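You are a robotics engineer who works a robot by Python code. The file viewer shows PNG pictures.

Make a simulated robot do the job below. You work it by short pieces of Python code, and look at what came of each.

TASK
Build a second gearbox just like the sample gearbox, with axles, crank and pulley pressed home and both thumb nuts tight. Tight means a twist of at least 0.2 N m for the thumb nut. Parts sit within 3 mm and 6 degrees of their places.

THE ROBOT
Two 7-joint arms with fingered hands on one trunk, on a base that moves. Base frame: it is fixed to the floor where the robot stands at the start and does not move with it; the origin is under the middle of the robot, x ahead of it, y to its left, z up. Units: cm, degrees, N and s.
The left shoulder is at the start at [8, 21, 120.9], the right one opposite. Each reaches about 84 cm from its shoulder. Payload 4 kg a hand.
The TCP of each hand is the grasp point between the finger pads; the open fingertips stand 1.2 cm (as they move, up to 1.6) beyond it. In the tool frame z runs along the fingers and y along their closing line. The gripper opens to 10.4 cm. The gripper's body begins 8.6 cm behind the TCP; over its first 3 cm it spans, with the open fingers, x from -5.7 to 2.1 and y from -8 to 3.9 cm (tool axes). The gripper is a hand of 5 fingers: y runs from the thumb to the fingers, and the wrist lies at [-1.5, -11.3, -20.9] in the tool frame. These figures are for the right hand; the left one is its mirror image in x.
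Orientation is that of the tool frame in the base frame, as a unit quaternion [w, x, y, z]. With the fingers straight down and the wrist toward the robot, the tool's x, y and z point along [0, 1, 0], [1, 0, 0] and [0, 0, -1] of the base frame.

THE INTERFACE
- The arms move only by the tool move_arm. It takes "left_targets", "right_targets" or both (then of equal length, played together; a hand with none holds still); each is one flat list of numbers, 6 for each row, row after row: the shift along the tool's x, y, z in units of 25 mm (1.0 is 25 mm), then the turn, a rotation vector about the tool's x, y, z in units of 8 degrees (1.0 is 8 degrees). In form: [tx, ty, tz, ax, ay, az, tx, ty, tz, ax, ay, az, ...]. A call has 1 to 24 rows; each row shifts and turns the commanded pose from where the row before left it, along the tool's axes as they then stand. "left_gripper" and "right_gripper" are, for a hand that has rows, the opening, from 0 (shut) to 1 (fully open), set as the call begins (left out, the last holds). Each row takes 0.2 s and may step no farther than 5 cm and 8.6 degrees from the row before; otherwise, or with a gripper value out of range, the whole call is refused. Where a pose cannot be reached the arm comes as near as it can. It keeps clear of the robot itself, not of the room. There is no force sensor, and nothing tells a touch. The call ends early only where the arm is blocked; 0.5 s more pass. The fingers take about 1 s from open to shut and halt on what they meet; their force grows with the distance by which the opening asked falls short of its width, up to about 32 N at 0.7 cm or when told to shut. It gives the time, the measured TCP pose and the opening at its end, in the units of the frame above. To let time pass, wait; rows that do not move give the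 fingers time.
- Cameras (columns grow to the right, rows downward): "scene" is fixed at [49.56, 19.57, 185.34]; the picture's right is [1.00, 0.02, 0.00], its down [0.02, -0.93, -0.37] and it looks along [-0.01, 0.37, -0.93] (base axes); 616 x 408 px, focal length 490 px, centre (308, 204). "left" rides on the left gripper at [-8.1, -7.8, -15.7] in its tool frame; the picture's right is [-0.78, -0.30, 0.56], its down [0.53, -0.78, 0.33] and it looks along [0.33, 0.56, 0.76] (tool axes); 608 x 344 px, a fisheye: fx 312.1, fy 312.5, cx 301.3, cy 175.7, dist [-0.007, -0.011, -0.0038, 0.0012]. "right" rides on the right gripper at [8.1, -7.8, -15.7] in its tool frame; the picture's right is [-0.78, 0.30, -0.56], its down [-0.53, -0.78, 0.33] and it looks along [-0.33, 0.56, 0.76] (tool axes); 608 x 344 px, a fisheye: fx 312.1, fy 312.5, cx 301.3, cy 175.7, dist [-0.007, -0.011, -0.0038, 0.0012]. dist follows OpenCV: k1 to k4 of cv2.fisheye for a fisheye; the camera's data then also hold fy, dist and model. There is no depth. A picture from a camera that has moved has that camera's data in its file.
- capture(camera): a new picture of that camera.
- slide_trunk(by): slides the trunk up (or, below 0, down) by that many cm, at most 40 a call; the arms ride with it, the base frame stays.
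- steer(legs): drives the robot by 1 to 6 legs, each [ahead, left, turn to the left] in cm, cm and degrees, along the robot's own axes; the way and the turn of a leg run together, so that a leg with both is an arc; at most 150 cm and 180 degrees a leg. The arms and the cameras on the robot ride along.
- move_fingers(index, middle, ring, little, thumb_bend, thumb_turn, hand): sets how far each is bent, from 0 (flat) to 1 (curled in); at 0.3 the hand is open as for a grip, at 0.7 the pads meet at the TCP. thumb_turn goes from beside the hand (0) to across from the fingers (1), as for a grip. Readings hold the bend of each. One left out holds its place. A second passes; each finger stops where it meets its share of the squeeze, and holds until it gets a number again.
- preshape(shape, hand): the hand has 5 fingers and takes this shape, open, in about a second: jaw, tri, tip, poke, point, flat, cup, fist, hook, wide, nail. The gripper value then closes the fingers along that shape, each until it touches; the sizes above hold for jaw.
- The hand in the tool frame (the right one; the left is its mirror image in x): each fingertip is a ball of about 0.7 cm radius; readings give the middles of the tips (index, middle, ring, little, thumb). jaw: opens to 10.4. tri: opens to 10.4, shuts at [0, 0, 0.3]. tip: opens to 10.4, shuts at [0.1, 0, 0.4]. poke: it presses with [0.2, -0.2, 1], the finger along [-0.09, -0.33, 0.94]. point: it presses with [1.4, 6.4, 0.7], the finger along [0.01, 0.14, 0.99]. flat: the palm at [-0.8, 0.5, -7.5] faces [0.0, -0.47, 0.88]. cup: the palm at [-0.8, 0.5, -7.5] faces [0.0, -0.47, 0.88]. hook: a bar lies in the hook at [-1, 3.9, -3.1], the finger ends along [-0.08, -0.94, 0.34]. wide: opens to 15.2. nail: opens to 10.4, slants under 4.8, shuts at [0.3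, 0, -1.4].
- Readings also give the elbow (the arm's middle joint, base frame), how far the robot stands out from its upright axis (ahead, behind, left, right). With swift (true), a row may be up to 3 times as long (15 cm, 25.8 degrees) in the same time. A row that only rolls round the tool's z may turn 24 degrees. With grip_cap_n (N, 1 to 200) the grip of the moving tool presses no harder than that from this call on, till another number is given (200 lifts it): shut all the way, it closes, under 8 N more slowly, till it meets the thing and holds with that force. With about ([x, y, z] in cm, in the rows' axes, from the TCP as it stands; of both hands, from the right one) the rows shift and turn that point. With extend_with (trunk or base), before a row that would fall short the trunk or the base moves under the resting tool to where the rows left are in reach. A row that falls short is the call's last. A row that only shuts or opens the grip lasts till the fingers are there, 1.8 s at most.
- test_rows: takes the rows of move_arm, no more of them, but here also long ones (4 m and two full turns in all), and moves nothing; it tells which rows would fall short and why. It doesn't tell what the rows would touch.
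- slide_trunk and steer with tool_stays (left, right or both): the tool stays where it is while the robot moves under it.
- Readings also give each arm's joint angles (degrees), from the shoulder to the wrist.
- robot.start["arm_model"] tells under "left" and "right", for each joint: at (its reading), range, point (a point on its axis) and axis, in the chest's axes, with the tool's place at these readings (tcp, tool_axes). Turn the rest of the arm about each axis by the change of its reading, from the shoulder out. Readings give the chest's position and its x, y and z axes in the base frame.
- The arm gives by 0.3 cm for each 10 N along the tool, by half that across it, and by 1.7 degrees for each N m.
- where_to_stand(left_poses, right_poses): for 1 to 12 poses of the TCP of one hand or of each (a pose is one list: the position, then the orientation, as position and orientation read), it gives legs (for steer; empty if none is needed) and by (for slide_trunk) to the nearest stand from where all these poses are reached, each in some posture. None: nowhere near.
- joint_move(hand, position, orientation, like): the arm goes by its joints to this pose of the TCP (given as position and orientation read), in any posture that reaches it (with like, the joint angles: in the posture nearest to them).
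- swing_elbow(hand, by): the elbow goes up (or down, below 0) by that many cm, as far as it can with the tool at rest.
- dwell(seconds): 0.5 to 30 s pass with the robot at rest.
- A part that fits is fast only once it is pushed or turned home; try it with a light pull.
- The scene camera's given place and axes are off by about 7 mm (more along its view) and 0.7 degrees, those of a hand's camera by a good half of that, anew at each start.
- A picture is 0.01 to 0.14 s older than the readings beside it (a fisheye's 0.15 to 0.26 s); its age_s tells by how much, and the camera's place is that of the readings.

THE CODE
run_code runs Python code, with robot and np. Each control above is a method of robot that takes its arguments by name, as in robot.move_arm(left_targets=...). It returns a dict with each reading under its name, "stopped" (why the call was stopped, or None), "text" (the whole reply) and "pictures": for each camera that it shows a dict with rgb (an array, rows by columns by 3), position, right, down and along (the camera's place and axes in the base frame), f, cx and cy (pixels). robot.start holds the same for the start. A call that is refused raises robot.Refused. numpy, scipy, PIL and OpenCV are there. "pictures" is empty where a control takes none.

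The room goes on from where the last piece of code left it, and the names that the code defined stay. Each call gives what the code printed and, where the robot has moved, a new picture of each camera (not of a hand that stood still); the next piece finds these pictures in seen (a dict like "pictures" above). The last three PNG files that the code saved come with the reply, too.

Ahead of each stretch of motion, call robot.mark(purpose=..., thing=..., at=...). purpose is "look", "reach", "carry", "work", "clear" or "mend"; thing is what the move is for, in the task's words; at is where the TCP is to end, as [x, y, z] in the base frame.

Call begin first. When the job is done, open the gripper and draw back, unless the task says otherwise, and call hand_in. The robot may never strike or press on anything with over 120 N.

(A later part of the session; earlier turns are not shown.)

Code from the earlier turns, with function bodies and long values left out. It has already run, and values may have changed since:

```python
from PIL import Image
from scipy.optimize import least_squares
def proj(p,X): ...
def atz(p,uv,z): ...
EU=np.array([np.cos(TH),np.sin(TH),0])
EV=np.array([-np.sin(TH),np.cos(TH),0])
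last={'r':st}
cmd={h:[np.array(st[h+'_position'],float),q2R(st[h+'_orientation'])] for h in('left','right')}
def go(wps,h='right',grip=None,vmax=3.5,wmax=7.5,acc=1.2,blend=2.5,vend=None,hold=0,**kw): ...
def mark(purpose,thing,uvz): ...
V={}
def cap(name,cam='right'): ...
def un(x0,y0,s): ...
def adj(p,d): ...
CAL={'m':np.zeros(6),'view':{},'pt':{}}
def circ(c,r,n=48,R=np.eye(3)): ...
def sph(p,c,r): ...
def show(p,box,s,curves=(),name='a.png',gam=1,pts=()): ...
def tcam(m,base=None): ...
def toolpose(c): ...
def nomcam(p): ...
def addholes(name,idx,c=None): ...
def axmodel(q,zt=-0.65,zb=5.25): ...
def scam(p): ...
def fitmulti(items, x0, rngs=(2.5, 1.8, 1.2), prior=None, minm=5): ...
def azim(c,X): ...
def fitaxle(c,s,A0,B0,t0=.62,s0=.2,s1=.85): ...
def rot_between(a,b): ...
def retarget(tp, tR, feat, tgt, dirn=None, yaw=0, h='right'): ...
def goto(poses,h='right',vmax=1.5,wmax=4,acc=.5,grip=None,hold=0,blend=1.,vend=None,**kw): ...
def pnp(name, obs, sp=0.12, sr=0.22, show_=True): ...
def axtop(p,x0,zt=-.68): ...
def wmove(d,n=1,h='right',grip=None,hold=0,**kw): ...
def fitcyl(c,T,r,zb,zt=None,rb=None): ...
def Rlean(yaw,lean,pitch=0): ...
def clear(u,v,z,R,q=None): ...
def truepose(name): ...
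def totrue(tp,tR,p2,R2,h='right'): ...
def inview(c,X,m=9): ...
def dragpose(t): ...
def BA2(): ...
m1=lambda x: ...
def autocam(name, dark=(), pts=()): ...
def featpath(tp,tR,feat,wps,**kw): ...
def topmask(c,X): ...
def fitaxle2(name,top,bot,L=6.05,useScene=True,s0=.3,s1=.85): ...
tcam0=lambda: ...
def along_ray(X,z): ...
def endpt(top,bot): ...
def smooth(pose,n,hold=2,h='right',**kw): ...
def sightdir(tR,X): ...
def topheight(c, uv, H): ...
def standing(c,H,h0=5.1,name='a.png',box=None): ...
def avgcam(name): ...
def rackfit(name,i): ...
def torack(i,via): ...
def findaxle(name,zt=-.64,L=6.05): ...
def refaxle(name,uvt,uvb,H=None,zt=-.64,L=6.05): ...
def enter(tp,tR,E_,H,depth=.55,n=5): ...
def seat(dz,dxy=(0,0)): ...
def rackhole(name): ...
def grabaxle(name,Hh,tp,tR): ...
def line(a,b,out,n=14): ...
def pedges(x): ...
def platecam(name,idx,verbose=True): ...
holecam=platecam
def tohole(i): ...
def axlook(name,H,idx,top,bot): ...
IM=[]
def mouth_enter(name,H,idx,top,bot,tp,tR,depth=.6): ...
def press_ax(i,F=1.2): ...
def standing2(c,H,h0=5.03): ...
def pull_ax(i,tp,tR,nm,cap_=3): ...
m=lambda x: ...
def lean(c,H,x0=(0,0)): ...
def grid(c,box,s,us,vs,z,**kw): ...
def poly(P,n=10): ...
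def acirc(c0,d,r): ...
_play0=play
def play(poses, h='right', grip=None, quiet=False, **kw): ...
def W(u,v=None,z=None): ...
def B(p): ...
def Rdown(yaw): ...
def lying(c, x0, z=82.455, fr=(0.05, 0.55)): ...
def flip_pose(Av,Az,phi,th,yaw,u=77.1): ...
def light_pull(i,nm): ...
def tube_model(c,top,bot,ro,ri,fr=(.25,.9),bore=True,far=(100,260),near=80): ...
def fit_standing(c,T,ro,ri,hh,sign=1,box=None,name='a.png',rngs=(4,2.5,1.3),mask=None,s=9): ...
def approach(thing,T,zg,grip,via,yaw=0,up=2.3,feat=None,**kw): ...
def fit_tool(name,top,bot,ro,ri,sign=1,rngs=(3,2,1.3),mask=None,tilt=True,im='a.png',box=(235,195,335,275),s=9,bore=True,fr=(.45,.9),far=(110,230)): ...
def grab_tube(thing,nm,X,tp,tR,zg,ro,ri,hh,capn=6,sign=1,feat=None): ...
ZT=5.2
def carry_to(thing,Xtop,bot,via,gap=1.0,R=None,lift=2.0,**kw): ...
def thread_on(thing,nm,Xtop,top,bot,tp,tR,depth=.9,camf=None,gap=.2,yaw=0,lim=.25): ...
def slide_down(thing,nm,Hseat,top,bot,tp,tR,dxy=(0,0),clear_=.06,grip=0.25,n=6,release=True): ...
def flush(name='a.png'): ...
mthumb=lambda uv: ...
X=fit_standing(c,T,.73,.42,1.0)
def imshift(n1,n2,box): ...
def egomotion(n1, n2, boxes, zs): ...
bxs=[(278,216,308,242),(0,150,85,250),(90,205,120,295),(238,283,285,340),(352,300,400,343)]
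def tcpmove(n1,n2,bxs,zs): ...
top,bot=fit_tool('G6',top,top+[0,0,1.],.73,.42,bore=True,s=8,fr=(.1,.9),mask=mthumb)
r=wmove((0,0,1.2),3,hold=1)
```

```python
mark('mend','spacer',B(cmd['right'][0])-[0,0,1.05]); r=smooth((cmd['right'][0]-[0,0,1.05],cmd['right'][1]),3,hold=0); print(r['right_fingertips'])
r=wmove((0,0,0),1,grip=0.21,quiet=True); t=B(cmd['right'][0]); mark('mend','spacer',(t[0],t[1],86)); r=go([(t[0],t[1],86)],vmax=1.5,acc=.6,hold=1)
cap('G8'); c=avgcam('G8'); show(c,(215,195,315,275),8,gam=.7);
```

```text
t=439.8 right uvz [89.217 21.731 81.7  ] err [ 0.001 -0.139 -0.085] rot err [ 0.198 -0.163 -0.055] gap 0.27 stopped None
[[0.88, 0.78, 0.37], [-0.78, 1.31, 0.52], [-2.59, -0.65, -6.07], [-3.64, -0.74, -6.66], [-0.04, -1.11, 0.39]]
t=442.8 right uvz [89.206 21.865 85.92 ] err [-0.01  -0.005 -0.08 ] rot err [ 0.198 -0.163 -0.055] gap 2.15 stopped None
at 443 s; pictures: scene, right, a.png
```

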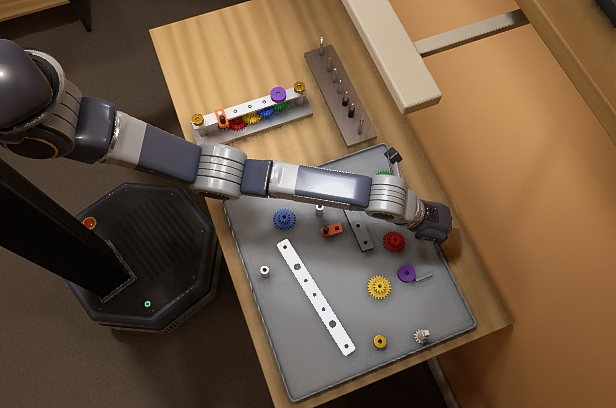

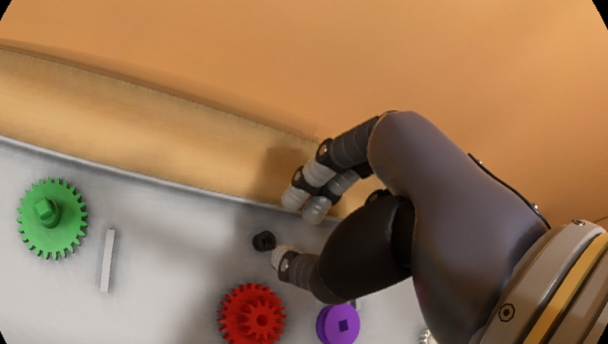

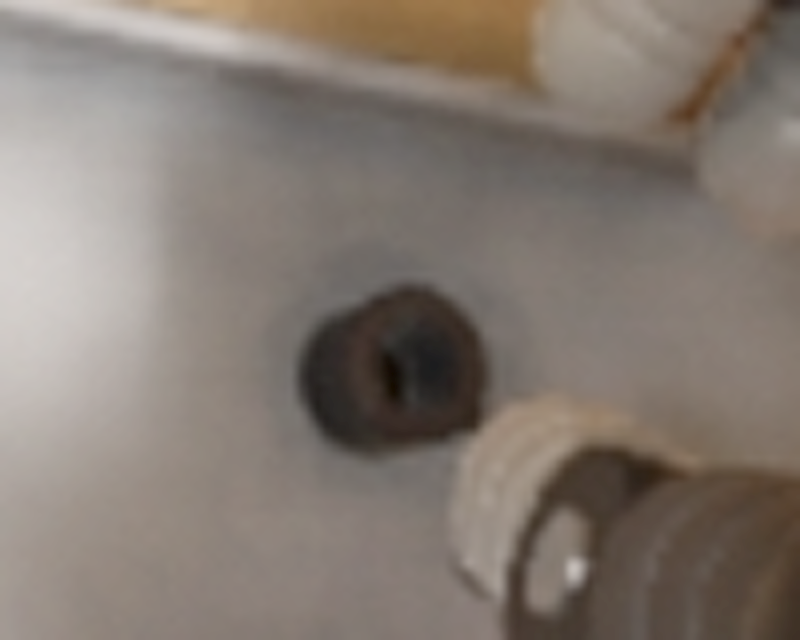

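```python
X=fit_standing(c,np.r_[X[:2],81.55],.73,.42,1.0,name=None); tp,tR=toolpose(c)
mark('mend','spacer',B(X)+[0,0,1.5]); r=robot.preshape(shape='nail',hand='right'); last['r']=r
GN=np.array([0.27,-0.06,-1.48])
pz=retarget(tp,tR,GN,np.r_[X[:2],83.2]); r=goto([pz],vmax=.7,grip=0.24,hold=2); print(r['right_fingertips'],r['right_bend'])
cap('G9'); c=avgcam('G9'); tp,tR=toolpose(c); X=fit_standing(c,X,.73,.42,1.0,name=None)
ft=np.array(r['right_fingertips'])
show(c,(255,160,375,275),8,[circ(X,.73),sph(c,tp+tR@ft[0],.7),sph(c,tp+tR@ft[4],.7)],gam=.6);
```

```text
found [89.283 21.659 81.55 ] off map [0.092 0.058] ro ri h [0.726 0.42  1.023] res 0.16 n 62
t=445.8 right uvz [89.286 21.207 81.78 ] err [-0.021 -0.202  0.013] rot err [ 0.303 -0.116 -0.055] gap 2.53 stopped None
[[0.22, 1.94, -1.4], [-0.83, -0.43, -4.7], [-2.5, -0.7, -5.51], [-3.59, -0.78, -6.18], [0.19, -2.05, -1.51]] [0.71, 0.93, 0.95, 0.96, 0.5, 1.0]
found [89.348 21.497 81.55 ] off map [ 0.064 -0.162] ro ri h [0.729 0.266 1.022] res 0.20 n 56
at 446 s; pictures: scene, right, a.png
```

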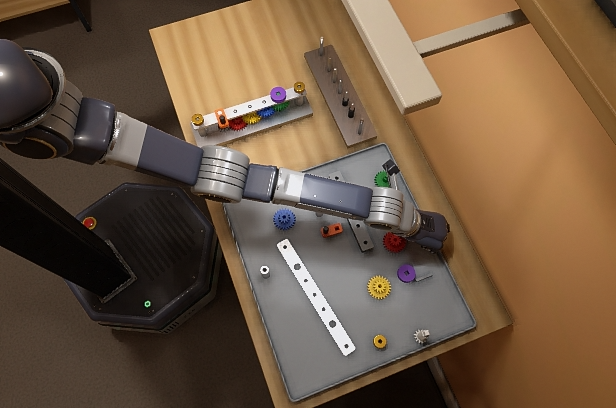

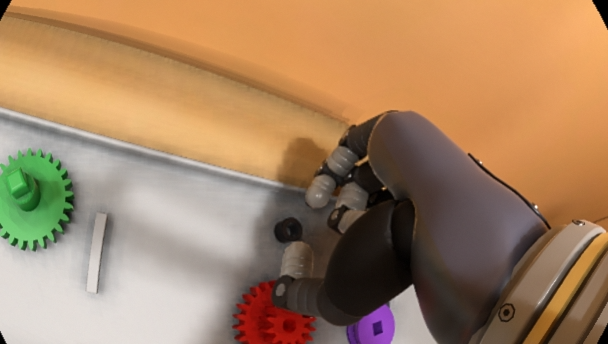

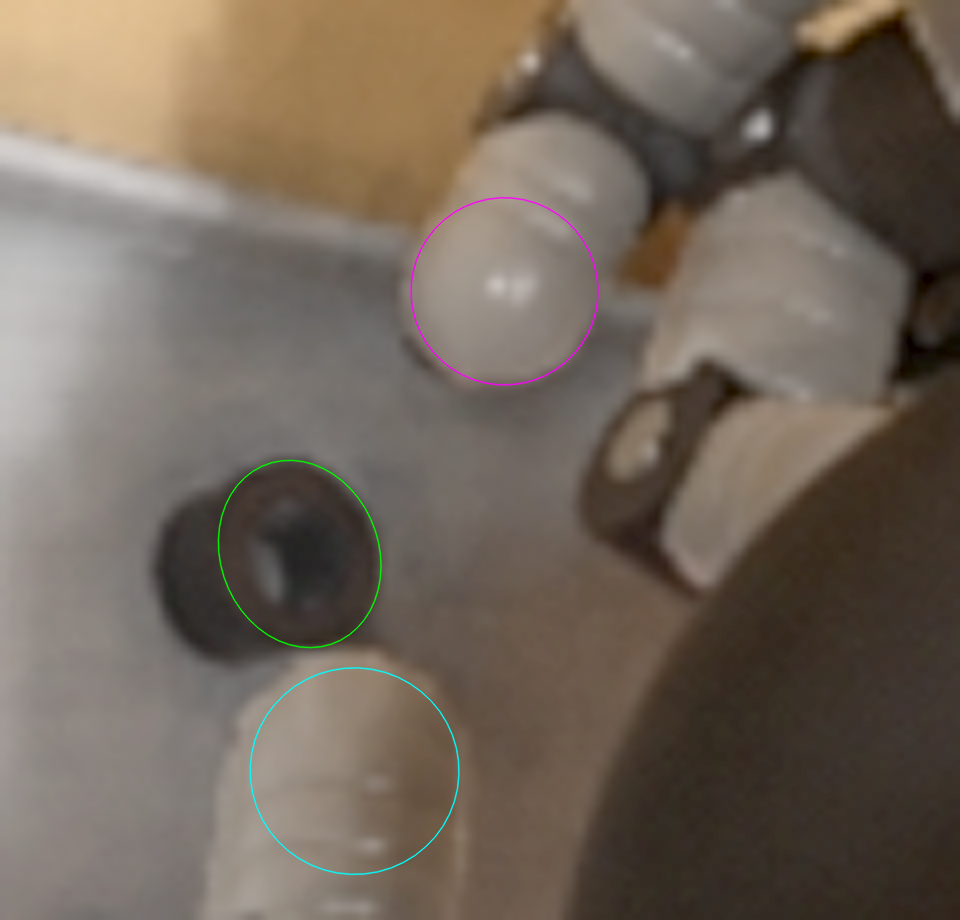

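```python
for yaw in (-50,-60,-70,-80): print(yaw,end=' '); clear(89.3,21.5,79.9,Rdown(yaw))
q=tcam(CAL['m'],V['G9'])
for nm_,px in (('thumb IP',(281,292)),('index DIP',(322,169))):
    print(nm_,[ (z,atz(q,px,z).round(2).tolist()) for z in (-2.0,-2.5,-3.0,-3.5)])
show(q,(255,120,400,330),4,gam=.6);
```

```text
-50 e0.00 q [ 37.  53.   7.  21. -32. -44.  44.] el [ 53.  39. 107.] wr [ 81.  29. 101.] arm-sample 27.1 cam [90.4 33.5 96.5] handbase [85.3 24.7 92.9]
-60 e0.00 q [ 36.  57.   0.  13. -34. -47.  62.] el [ 55.  39. 109.] wr [ 82.  31. 101.] arm-sample 28.5 cam [92.5 33.1 96.5] handbase [85.9 25.3 92.9]
-70 e0.39 q [ 35.  62.  -7.   4. -33. -50.  77.] el [ 56.  39. 111.] wr [ 83.  32. 101.] arm-sample 29.9 cam [94.5 32.4 96.5] handbase [86.7 25.9 92.9]
-80 e1.43 q [ 34.  63.  -8.   4. -34. -54.  87.] el [ 56.  39. 111.] wr [ 84.  33. 101.] arm-sample 29.7 cam [96.3 31.3 96.5] handbase [87.4 26.3 92.9]
thumb IP [(-2.0, [0.74, -4.41, -2.0]), (-2.5, [1.0, -4.53, -2.5]), (-3.0, [1.27, -4.65, -3.0]), (-3.5, [1.53, -4.77, -3.5])]
index DIP [(-2.0, [0.84, 3.33, -2.0]), (-2.5, [1.1, 2.92, -2.5]), (-3.0, [1.36, 2.52, -3.0]), (-3.5, [1.62, 2.11, -3.5])]
at 446 s; pictures: a.png
```

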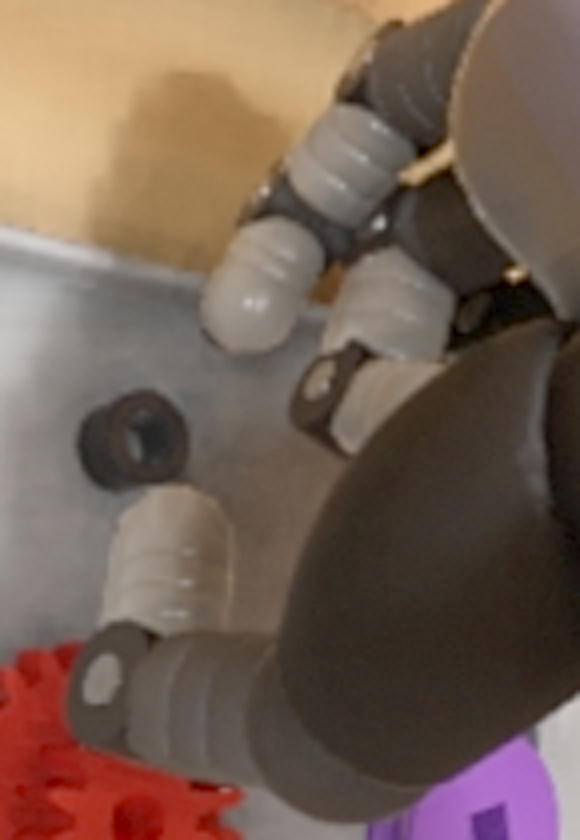

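```python
def play(poses,h='right',grip=None,quiet=False,**kw):
    assert np.allclose(W(1,0,0),EU) and np.allclose(W(0,0,1),[0,0,1]) and np.allclose(B(EV),[0,1,0])
    P=np.array([[p@EU,p@EV,p[2]] for p,R in poses]); zmin=79.3 if last['r'].get('right_shape')=='nail' else 80.9
    if h=='right': assert P[:,2].min()>zmin and P[:,2].max()<101 and P[:,0].min()>45 and P[:,0].max()<92 and P[:,1].min()>-4 and P[:,1].max()<80,P.round(1)
    return _play0(poses,h,grip,quiet,**kw)
GN=np.array([0.22,-0.05,-1.46])
pz=retarget(tp,tR,GN,np.r_[X[:2],82.9],yaw=-37); mark('mend','spacer',B(pz[0])); r=smooth(pz,7,hold=1); print(r['right_joint angles'])
cap('G10'); c=avgcam('G10'); tp,tR=toolpose(c); X=fit_standing(c,X,.73,.42,1.0,name=None); print('tips-spacer',B(tp+tR@GN-X))
show(c,(235,160,375,320),5,[circ(X,.73)],gam=.6);
```

```text
t=447.7 right uvz [89.296 21.419 81.46 ] err [ 0.037 -0.082  0.053] rot err [ 0.413  0.034 -0.332] gap 2.53 stopped None
[34.8, 54.8, 11.8, 21.2, -38.6, -48.5, 51.6]
found [89.458 21.566 81.55 ] off map [0.111 0.069] ro ri h [0.73  0.352 0.988] res 0.18 n 60
tips-spacer [-0.056  0.039  1.409]
at 448 s; pictures: scene, right, a.png
```

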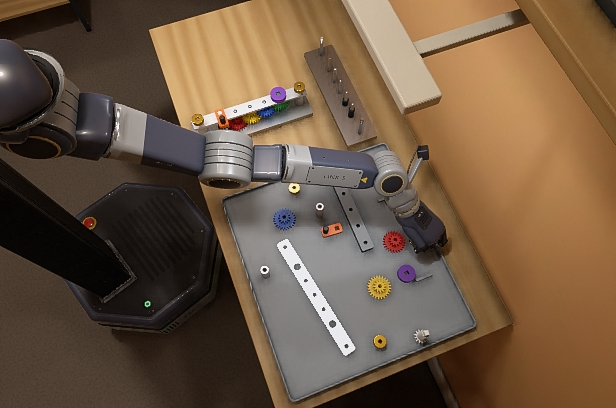

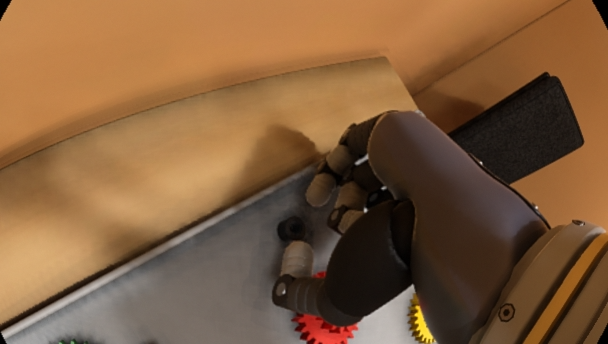

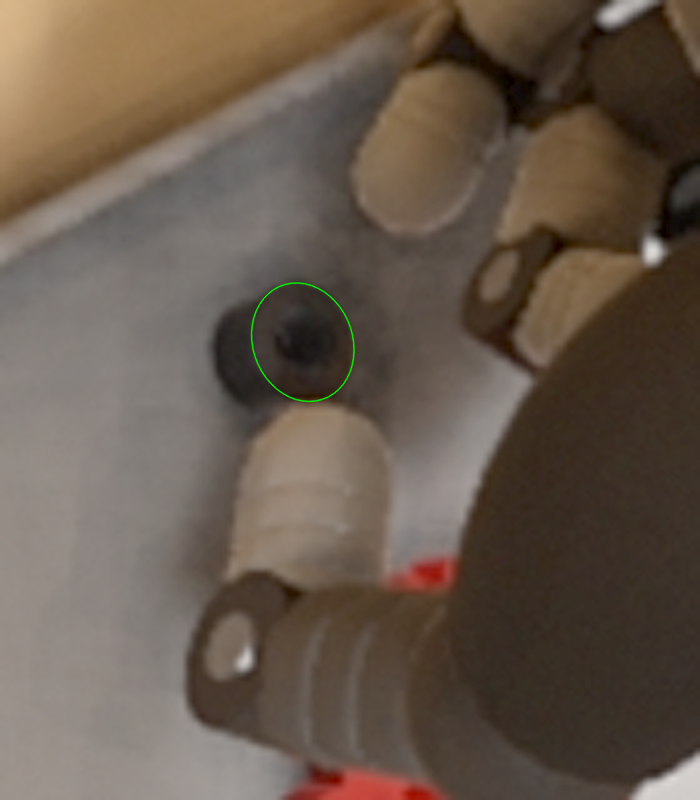

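```python
pz=retarget(tp,tR,GN,np.r_[X[:2],81.28]); mark('reach','spacer',B(pz[0])); r=smooth(pz,5,hold=1); print(r['right_fingertips'][0],r['right_fingertips'][4])
cap('G11'); tp2,tR2=toolpose(avgcam('G11')); zt=tp2[2]-81.55; print(B(tp2))
top=np.r_[GN[:2],zt]; a,b=fit_tool('G11',top,top+[0,0,1.],.73,.42,tilt=False,bore=False,s=8,fr=(.1,.9),box=(260,185,350,270),mask=lambda uv:uv[:,1]<237)
```

```text
t=449.0 right uvz [89.149 21.295 79.83 ] err [-0.168 -0.153  0.101] rot err [ 0.321 -0.205 -0.486] gap 2.53 stopped None
[0.21, 1.89, -1.4] [0.19, -2.05, -1.51]
[89.177 21.4   79.814]
in hand top [ 0.328 -0.148 -1.736] bot [ 0.328 -0.148 -0.736] res 0.20 n 32
at 449 s; pictures: scene, right, a.png
```

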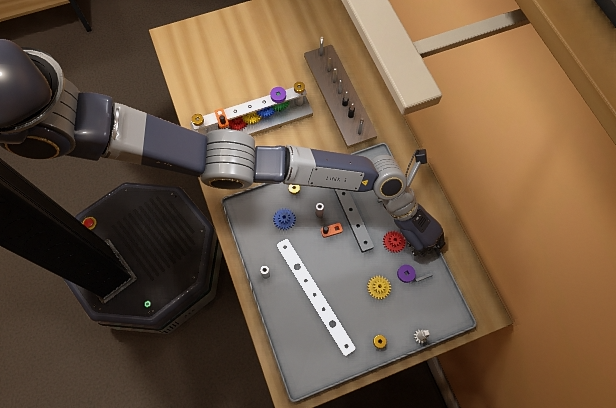

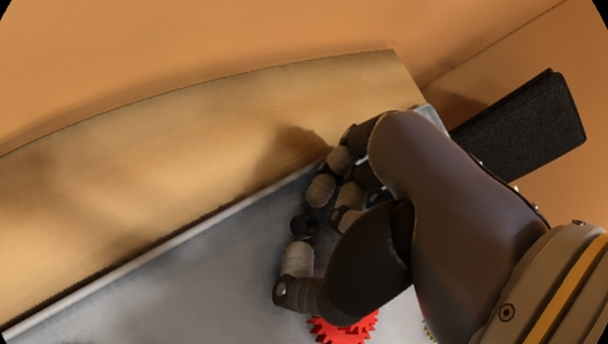

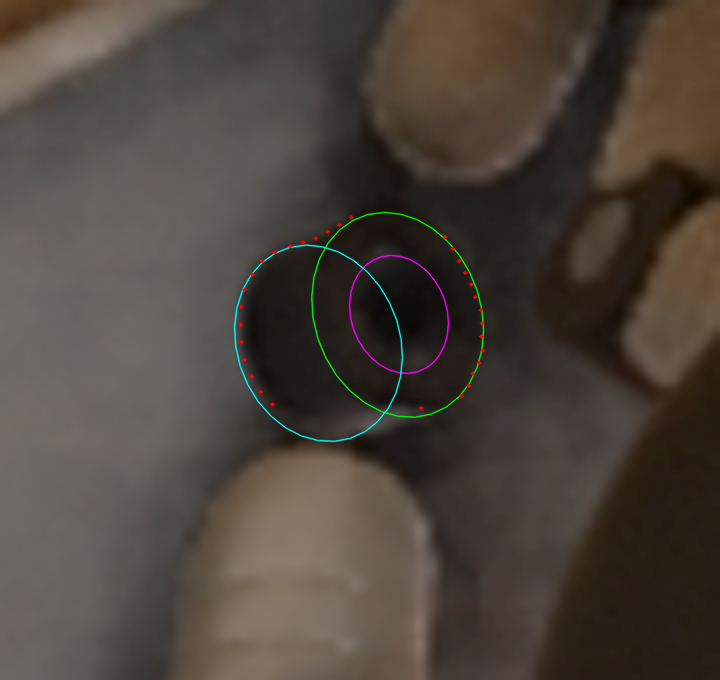

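```python
mark('reach','spacer',B(cmd['right'][0])-[0,0,.2]); r=wmove((0,0,-.2),1,hold=1); cap('G12')
bx2=[(287,208,318,238),(305,318,380,343),(340,40,410,90)]
print([imshift('G11','G12',b_) for b_ in bx2])
c=CAL['C']['G11']; print('expected per -0.2:',[ (proj(c,atz(c,np.array([(b_[0]+b_[2])/2,(b_[1]+b_[3])/2]),z)+[0,0,.2])[0]-np.array([(b_[0]+b_[2])/2,(b_[1]+b_[3])/2])) for b_,z in zip(bx2,(81.2,81.4,80.4))])
```

```text
t=449.7 right uvz [89.255 21.317 79.64 ] err [-0.062 -0.131  0.111] rot err [ 0.207 -0.216 -0.486] gap 2.44 stopped None
[array([1.139, 0.392]), array([1.942, 0.65 ]), array([ 0.086, -0.066])]
expected per -0.2: [array([ 1.989, -0.757]), array([2.306, 0.159]), array([ 1.345, -1.041])]
at 450 s; pictures: scene
```

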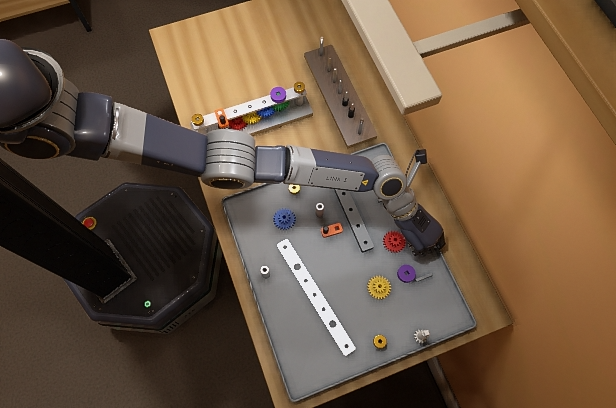

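```python
print(r['right_fingertips'][0],r['right_fingertips'][4])
mark('reach','spacer',B(cmd['right'][0])-[0,0,.15]); r=wmove((0,0,-.15),1,hold=1); cap('G13'); print(r['right_fingertips'][0],r['right_fingertips'][4])
print([imshift('G12','G13',b_) for b_ in bx2], 'fingers',[imshift('G11','G13',b_) for b_ in ((306,172,336,208),(278,242,316,300))])
Image.fromarray(np.hstack([show(V[k],(265,160,355,275),6,name=None,gam=.5) for k in ('G11','G13')])).save('a.png')
```

```text
[0.21, 1.89, -1.4] [0.19, -2.05, -1.51]
t=450.3 right uvz [89.251 21.308 79.6  ] err [-0.066 -0.14   0.221] rot err [ 0.001 -0.466 -0.588] gap 2.49 stopped None
[0.21, 1.89, -1.4] [0.19, -2.05, -1.51]
[array([ 0.183, -0.212]), array([ 0.304, -0.129]), array([-0.216,  0.125])] fingers [array([-0.226,  0.403]), array([-0.004,  0.11 ])]
at 450 s; pictures: scene, a.png
```

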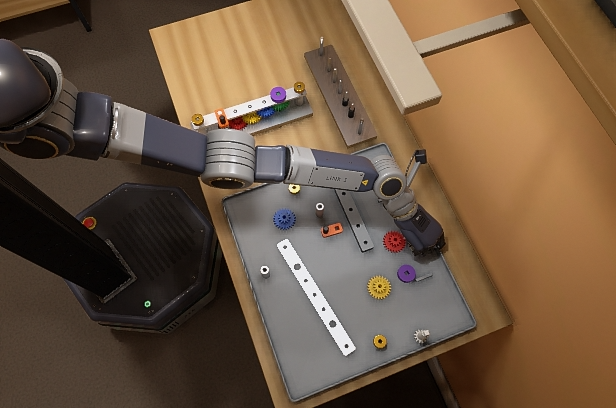

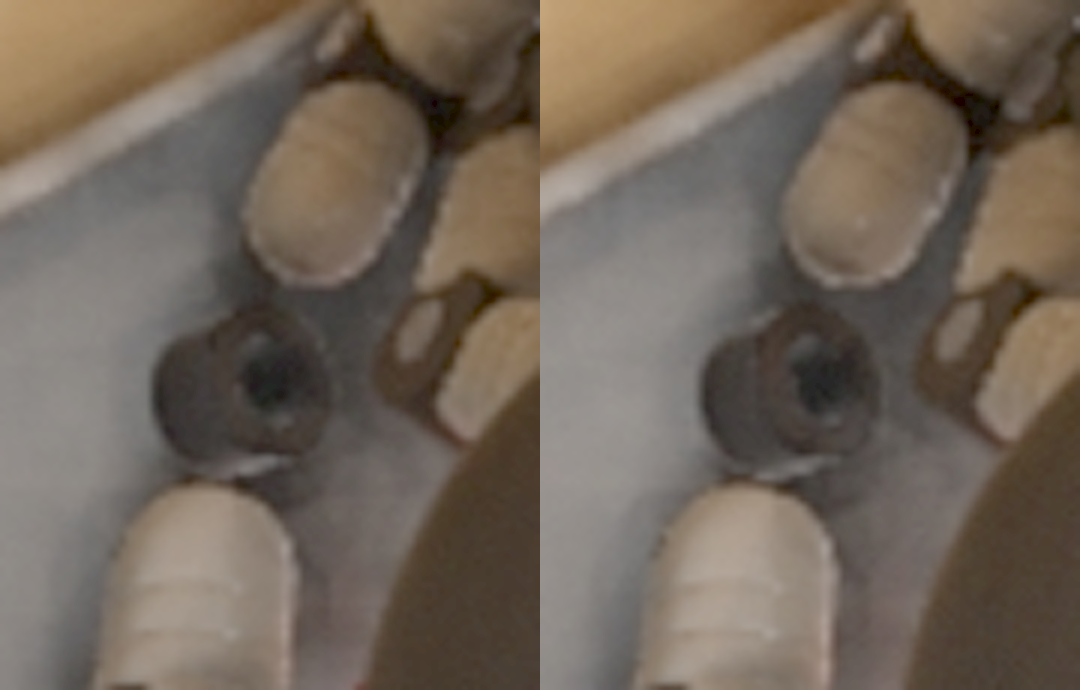

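```python
mark('reach','spacer',B(cmd['right'][0])+[0,0,.2]); r=wmove((0,0,.2),1,quiet=True); r=wmove((0,0,0),1,grip=0,grip_cap_n=4,hold=1); print(r['right_fingertips'][0],r['right_fingertips'][4]); cap('G14')
mark('carry','spacer',B(cmd['right'][0])+[0,0,1.2]); r=wmove((0,0,1.2),2,hold=2); print(r['right_fingertips'][0],r['right_fingertips'][4]); cap('G15')
Image.fromarray(np.hstack([show(V[k],(270,180,345,260),8,name=None,gam=.5) for k in ('G14','G15')])).save('a.png')
```

```text
t=452.4 right uvz [89.316 21.443 79.73 ] err [-0.001 -0.005  0.151] rot err [ 0.537 -0.069 -0.384] gap 1.1 stopped None
[0.27, 1.16, -1.39] [0.26, -1.38, -1.62]
t=453.3 right uvz [89.327 21.417 80.72 ] err [ 0.01  -0.031 -0.059] rot err [ 0.412  0.034 -0.23 ] gap 1.02 stopped None
[0.27, 1.16, -1.39] [0.34, -1.28, -1.55]
at 453 s; pictures: scene, right, a.png
```

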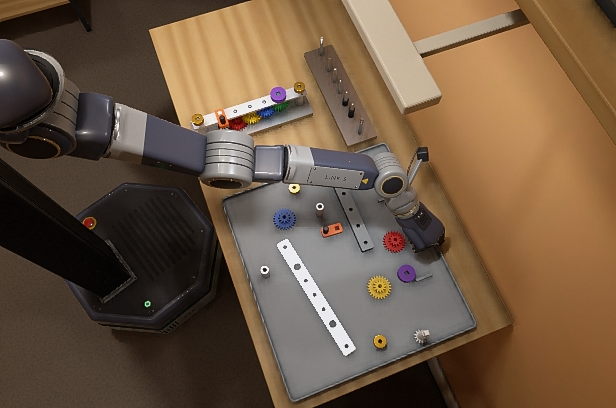

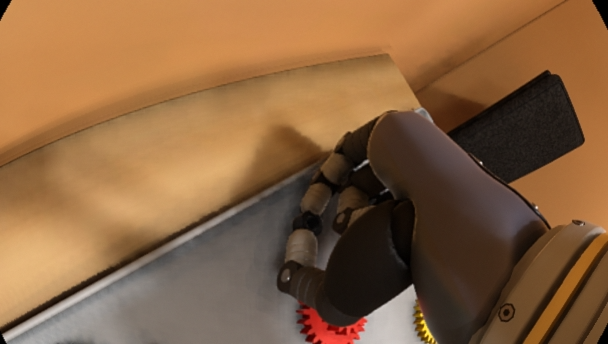

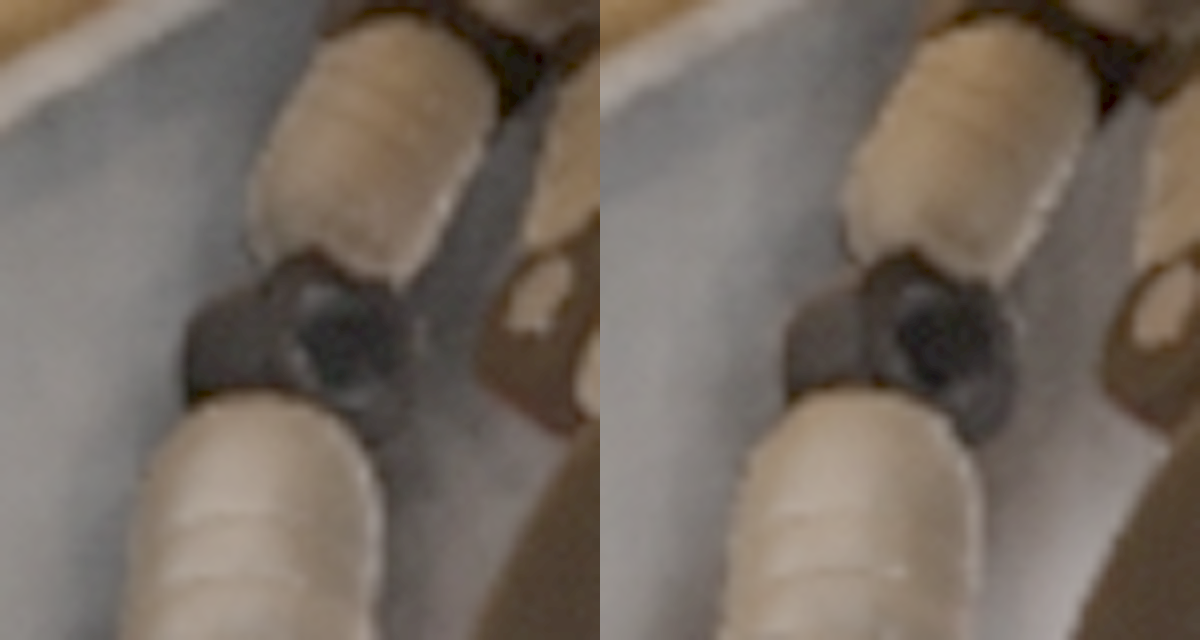

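```python
H=CAL['pt']['h2']; top=np.array([.2,-.05,-1.88]); bot=top+[0,0,1]
carry_to('spacer',H+[0,0,ZT],bot,[(87,27,87,-48),(84,52,90.5,-5)],vmax=3.8)
cap('G16'); c=holecam('G16',[]); tp,tR=toolpose(c)
mnail=lambda uv:~((uv[:,1]>228)&(uv[:,0]<316))&~((uv[:,1]<214.5)&(uv[:,0]>311))
top,bot=fit_tool('G16',top,bot,.73,.42,im=None,mask=mnail,box=(270,185,345,255),s=10,fr=(.1,.9)); top,bot=fit_tool('G16',top,bot,.73,.42,im=None,mask=mnail,box=(270,185,345,255),s=10,fr=(.1,.9)); IM.pop(0)
d=B(tR@(bot-top)); print('tilt',np.degrees(d[:2]/-d[2]),'bot-axle top',B(tp+tR@bot-H-[0,0,ZT]))
IM.append(show(c,(225,185,325,275),6,[circ(CAL['pt']['h%d'%i]+[0,0,5.08],.39) for i in (1,2)],name=None,gam=.75)); flush()
```

```text
t=458.2 right uvz [86.805 62.396 87.34 ] err [ 0.072 -0.207  0.223] rot err [ 0.095  0.064 -0.079] gap 0.98 stopped None
[0.42, 1.11, -1.39] [0.35, -1.39, -1.5]
platecam G16 [-0.035 -0.015  0.018 -0.005 -0.04   0.023] med 0.11
in hand top [ 0.29  -0.079 -1.88 ] bot [ 0.307 -0.253 -0.895] res 0.32 n 37
in hand top [ 0.292 -0.072 -1.88 ] bot [ 0.305 -0.259 -0.898] res 0.37 n 36
tilt [-11.008   0.894] bot-axle top [-0.3    0.159  1.196]
at 458 s; pictures: scene, right, a.png
```

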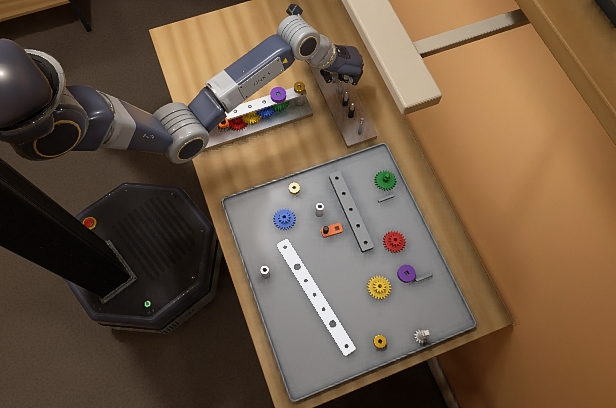

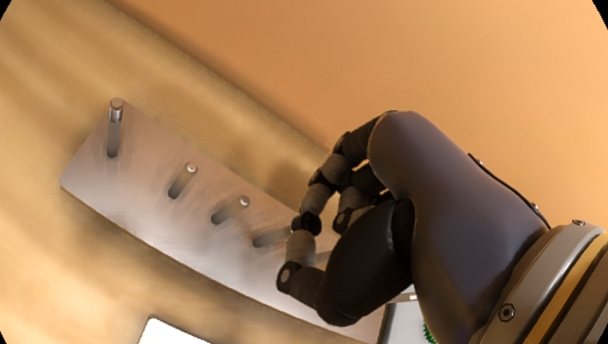

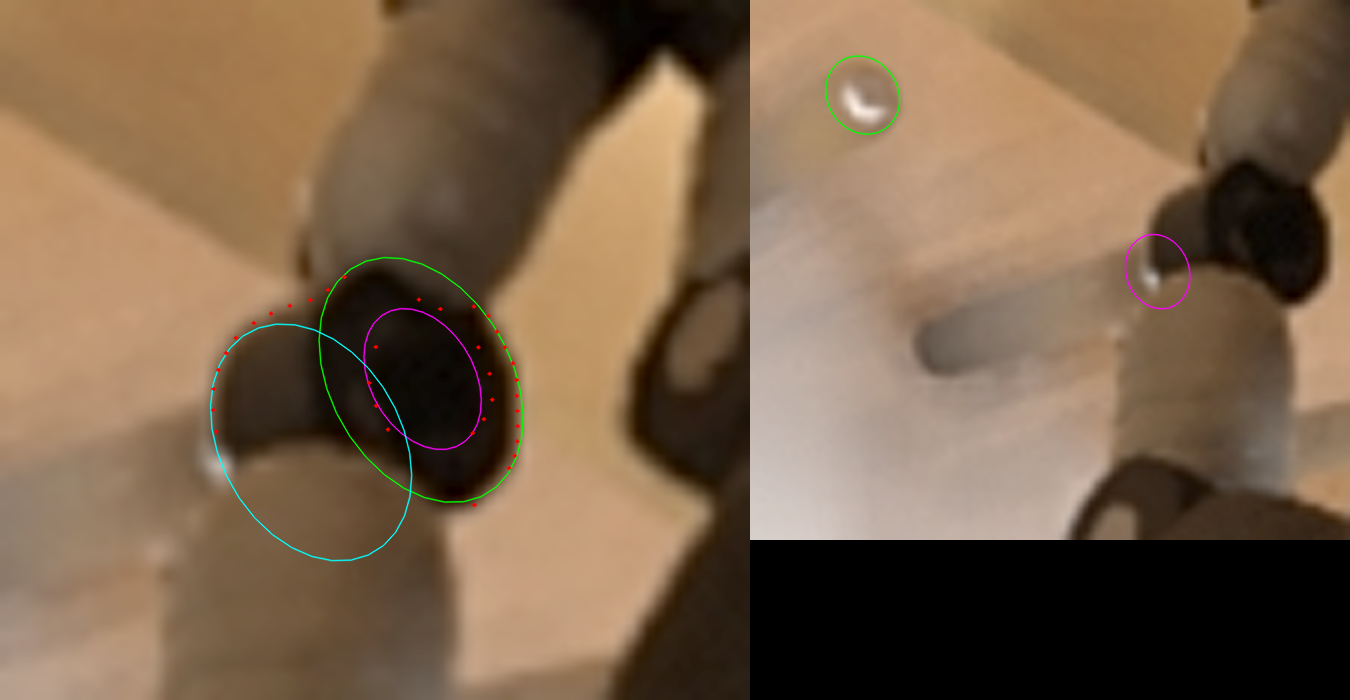

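```python
def circdist(q,c0,ax,r,uvs):
    P=proj(q,acirc_n(c0,ax,r,180)); ctr=P.mean(0); out=[]
    for uv in uvs:
        d=np.linalg.norm(P-uv,axis=1); k=d.argmin(); t_=P[(k+1)%180]-P[k-1]; n=np.array([t_[1],-t_[0]]); n/=np.linalg.norm(n); n*=np.sign(n@(P[k]-ctr)); out.append((uv-P[k])@n)
    return np.array(out)
def acirc_n(c0,d,r,n):
    a=np.cross(d,[.3,.8,.05]); a/=np.linalg.norm(a); b=np.cross(d,a); t_=np.linspace(0,2*np.pi,n,endpoint=False)[:,None]; return c0+r*(a*np.cos(t_)+b*np.sin(t_))
q=tcam(CAL['m'],V['G16']); g=un(270,185,10)
pb=np.array([g(*p_) for p_ in [(213,405),(217,372),(234,340),(253,322),(271,313)]]); pt_=np.array([g(*p_) for p_ in [(505,350),(517,385),(517,425),(508,468),(476,502),(445,503),(318,320),(315,360),(323,400),(336,430),(343,277),(370,264)]])
def res_(x):
    a=np.r_[x[:2],-1.88]; ax=np.r_[x[2:4],1]; ax/=np.linalg.norm(ax); return np.r_[circdist(q,a,ax,.73,pt_),circdist(q,a+ax,ax,.73,pb)]
s_=least_squares(res_,[.3,-.05,0,0],diff_step=None,x_scale=.1,method='lm'); x=s_.x; print(x,s_.fun.round(1))
top=np.r_[x[:2],-1.88]; ax=np.r_[x[2:4],1]; ax/=np.linalg.norm(ax); bot=top+ax
d=B(tR@(bot-top)); print('tilt',np.degrees(d[:2]/-d[2]),'bot-axle top',B(tp+tR@bot-H-[0,0,ZT]))
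show(q,(270,185,345,255),10,[acirc(top,ax,.73),acirc(top,ax,.42),acirc(bot,ax,.73)],gam=.45,pts=np.vstack([pb,pt_]));
```

```text
[ 0.299 -0.095  0.016 -0.123] [-0.3 -0.2 -0.4 -0.1  0.1 -0.4  0.1  0.1  0.   0.  -0.1 -0.4 -0.4 -0.3 -0.2  0.   0.3]
tilt [-7.161  1.117] bot-axle top [-0.259  0.17   1.186]
at 458 s; pictures: a.png
```

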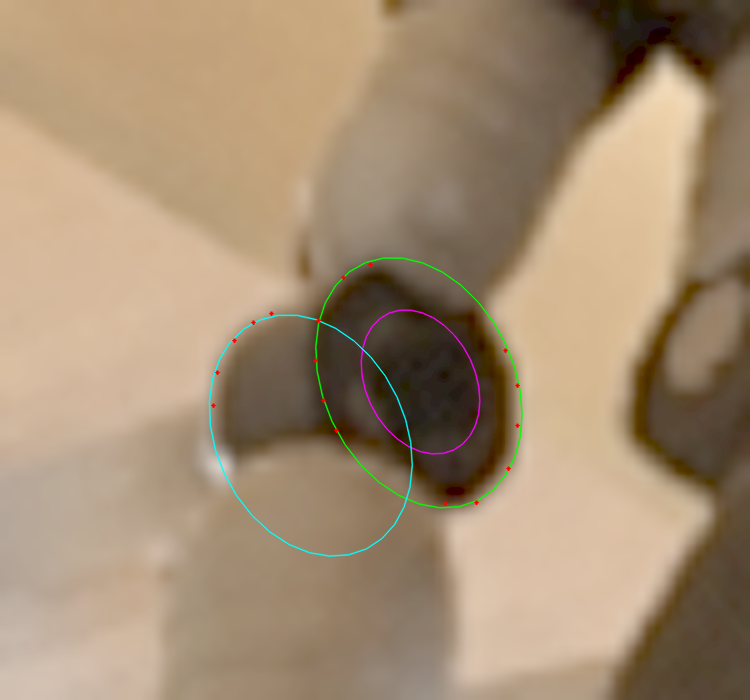

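```python
c,tp,tR,ok=thread_on('spacer','G17',H+[0,0,ZT],top,bot,tp,tR,depth=.8)
k='G17b' if ok else 'G17a'
Image.fromarray(np.hstack([show(tcam(CAL['m'],V[kk]),(265,185,345,255),8,[acirc(top,ax,.73),acirc(top,ax,.42),acirc(bot,ax,.73)],gam=.45,name=None) for kk in ('G17a',k)])).save('a.png')
```

```text
at tip [-0.056  0.009  0.229] tilt [0.148 0.025]
t=460.6 right uvz [87.257 62.288 85.29 ] err [ 0.111 -0.119  0.147] rot err [ 0.134 -0.039 -0.281] gap 0.99 stopped None
[0.42, 1.11, -1.39] [0.35, -1.39, -1.5]
in [ 0.03  -0.044 -0.775]
at 461 s; pictures: scene, right, a.png
```

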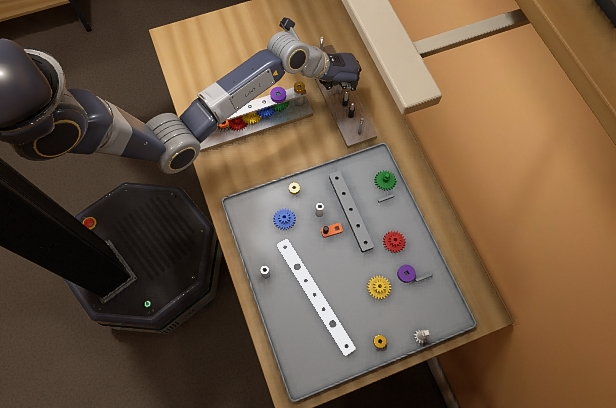

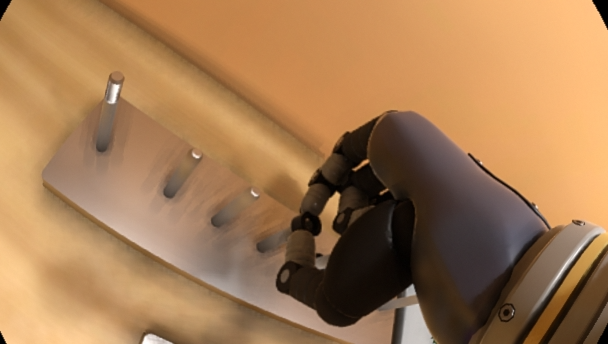

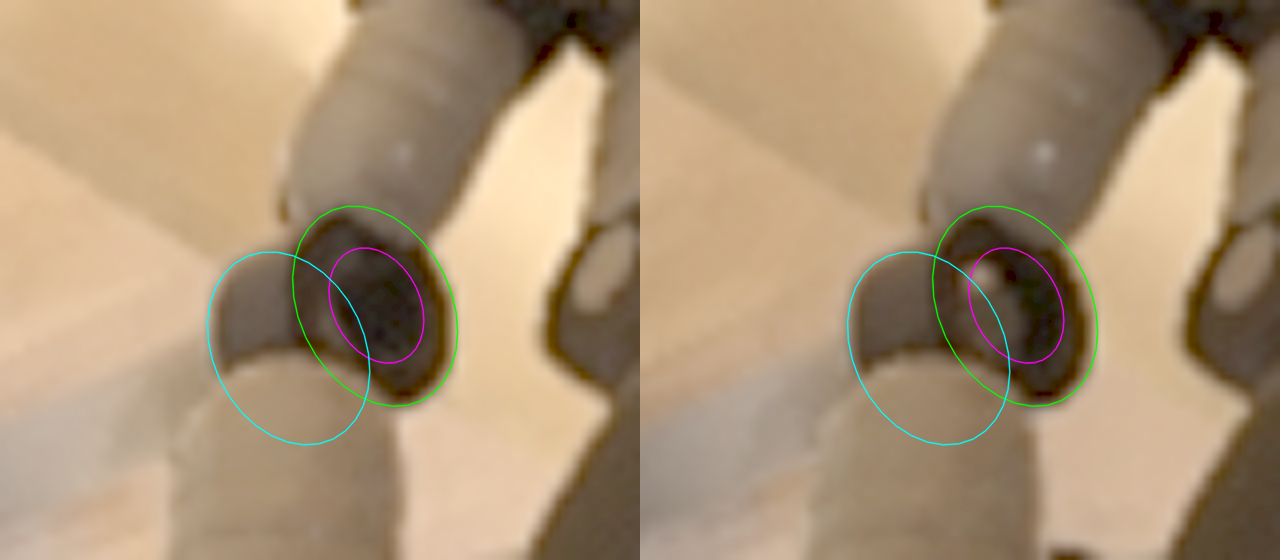

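```python
slide_down('spacer','G18',H,top,bot,tp,tR,(-.03,.03),clear_=1.8,grip=0.24,n=4)
t=B(cmd['right'][0]); mark('clear','spacer',(t[0],t[1],89)); r=go([(t[0],t[1],88.8)],vmax=2,acc=.8,hold=1)
cap('G19'); c2=holecam('G19',[]); show(c2,(215,185,345,290),7,[circ(H,.736),circ(H+[0,0,1],.736),circ(H+[0,0,5.08],.39)],gam=.75);
```

```text
t=461.7 right uvz [87.224 62.367 83.05 ] err [ 0.108 -0.071  0.532] rot err [ 0.035 -0.519 -0.187] gap 0.98 stopped None
[0.42, 1.11, -1.39] [0.35, -1.39, -1.5]
t=464.9 right uvz [87.042 62.181 88.91 ] err [-0.075 -0.256  0.11 ] rot err [ 0.347 -0.161 -0.107] gap 2.49 stopped None
platecam G19 [ 0.091 -0.057  0.051  0.017  0.105  0.082] med 0.07
at 465 s; pictures: scene, right, a.png
```

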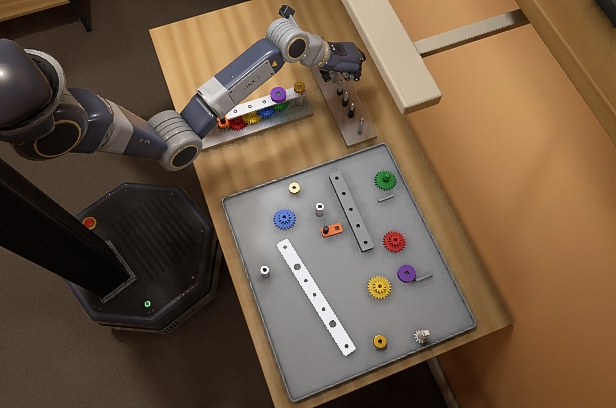

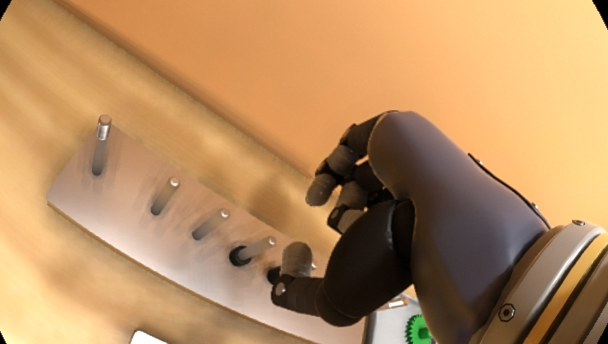

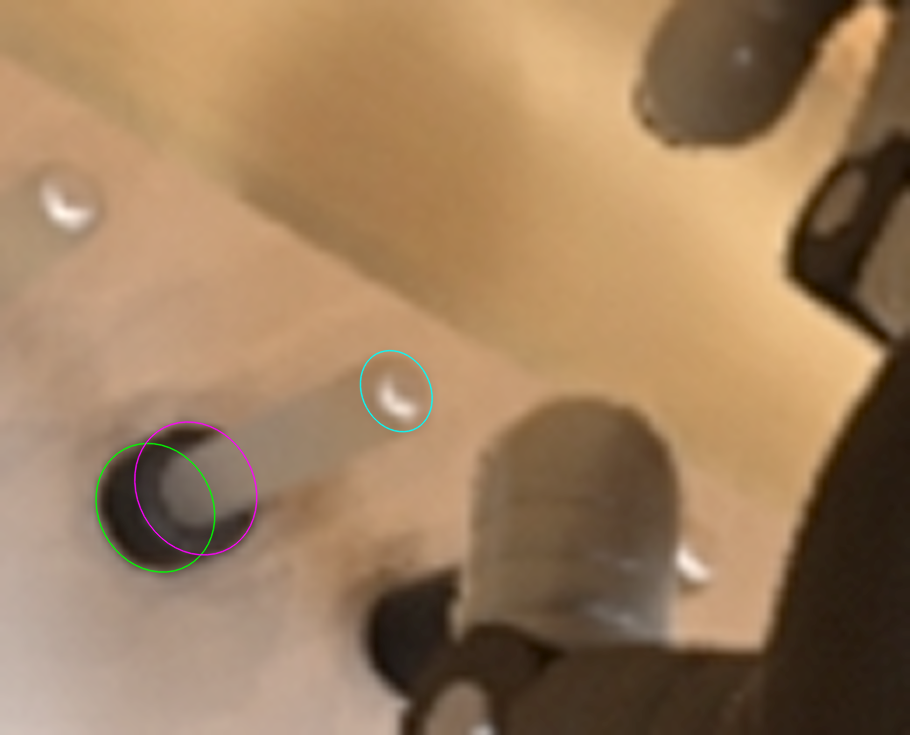

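```python
T=CAL['pt']['red']; G3=np.array([0.04,0.1,0.38]); t=B(cmd['right'][0])
mark('reach','red gear',B(T)+[0,0,2.2]); r=robot.preshape(shape='tri',hand='right'); last['r']=r
approach('red gear',T,82.15,0.37,[(t[0]-.5,t[1]-2,91.3,0),(85,48,92,-3)],yaw=-15,feat=G3,vmax=4.5,acc=1.4,up=2.0)
cap('H1'); c=avgcam('H1'); tp,tR=toolpose(c); print(last['r']['right_fingertips'])
show(c,(220,175,345,285),8,[circ(T,.42),circ(T,1.4),circ(T-[0,0,1.0],2.6),circ(T-[0,0,1.8],2.6)],gam=.7);
```

```text
t=469.6 right uvz [83.427 22.323 84.47 ] err [ 0.099 -0.107 -0.06 ] rot err [0.359 0.051 0.132] gap 3.94 stopped None
[[0.89, 2.6, 0.41], [-0.89, 2.59, 0.41], [-2.57, -0.72, -5.45], [-3.63, -0.85, -6.3], [0.03, -2.68, 0.32]]
at 470 s; pictures: scene, right, a.png
```

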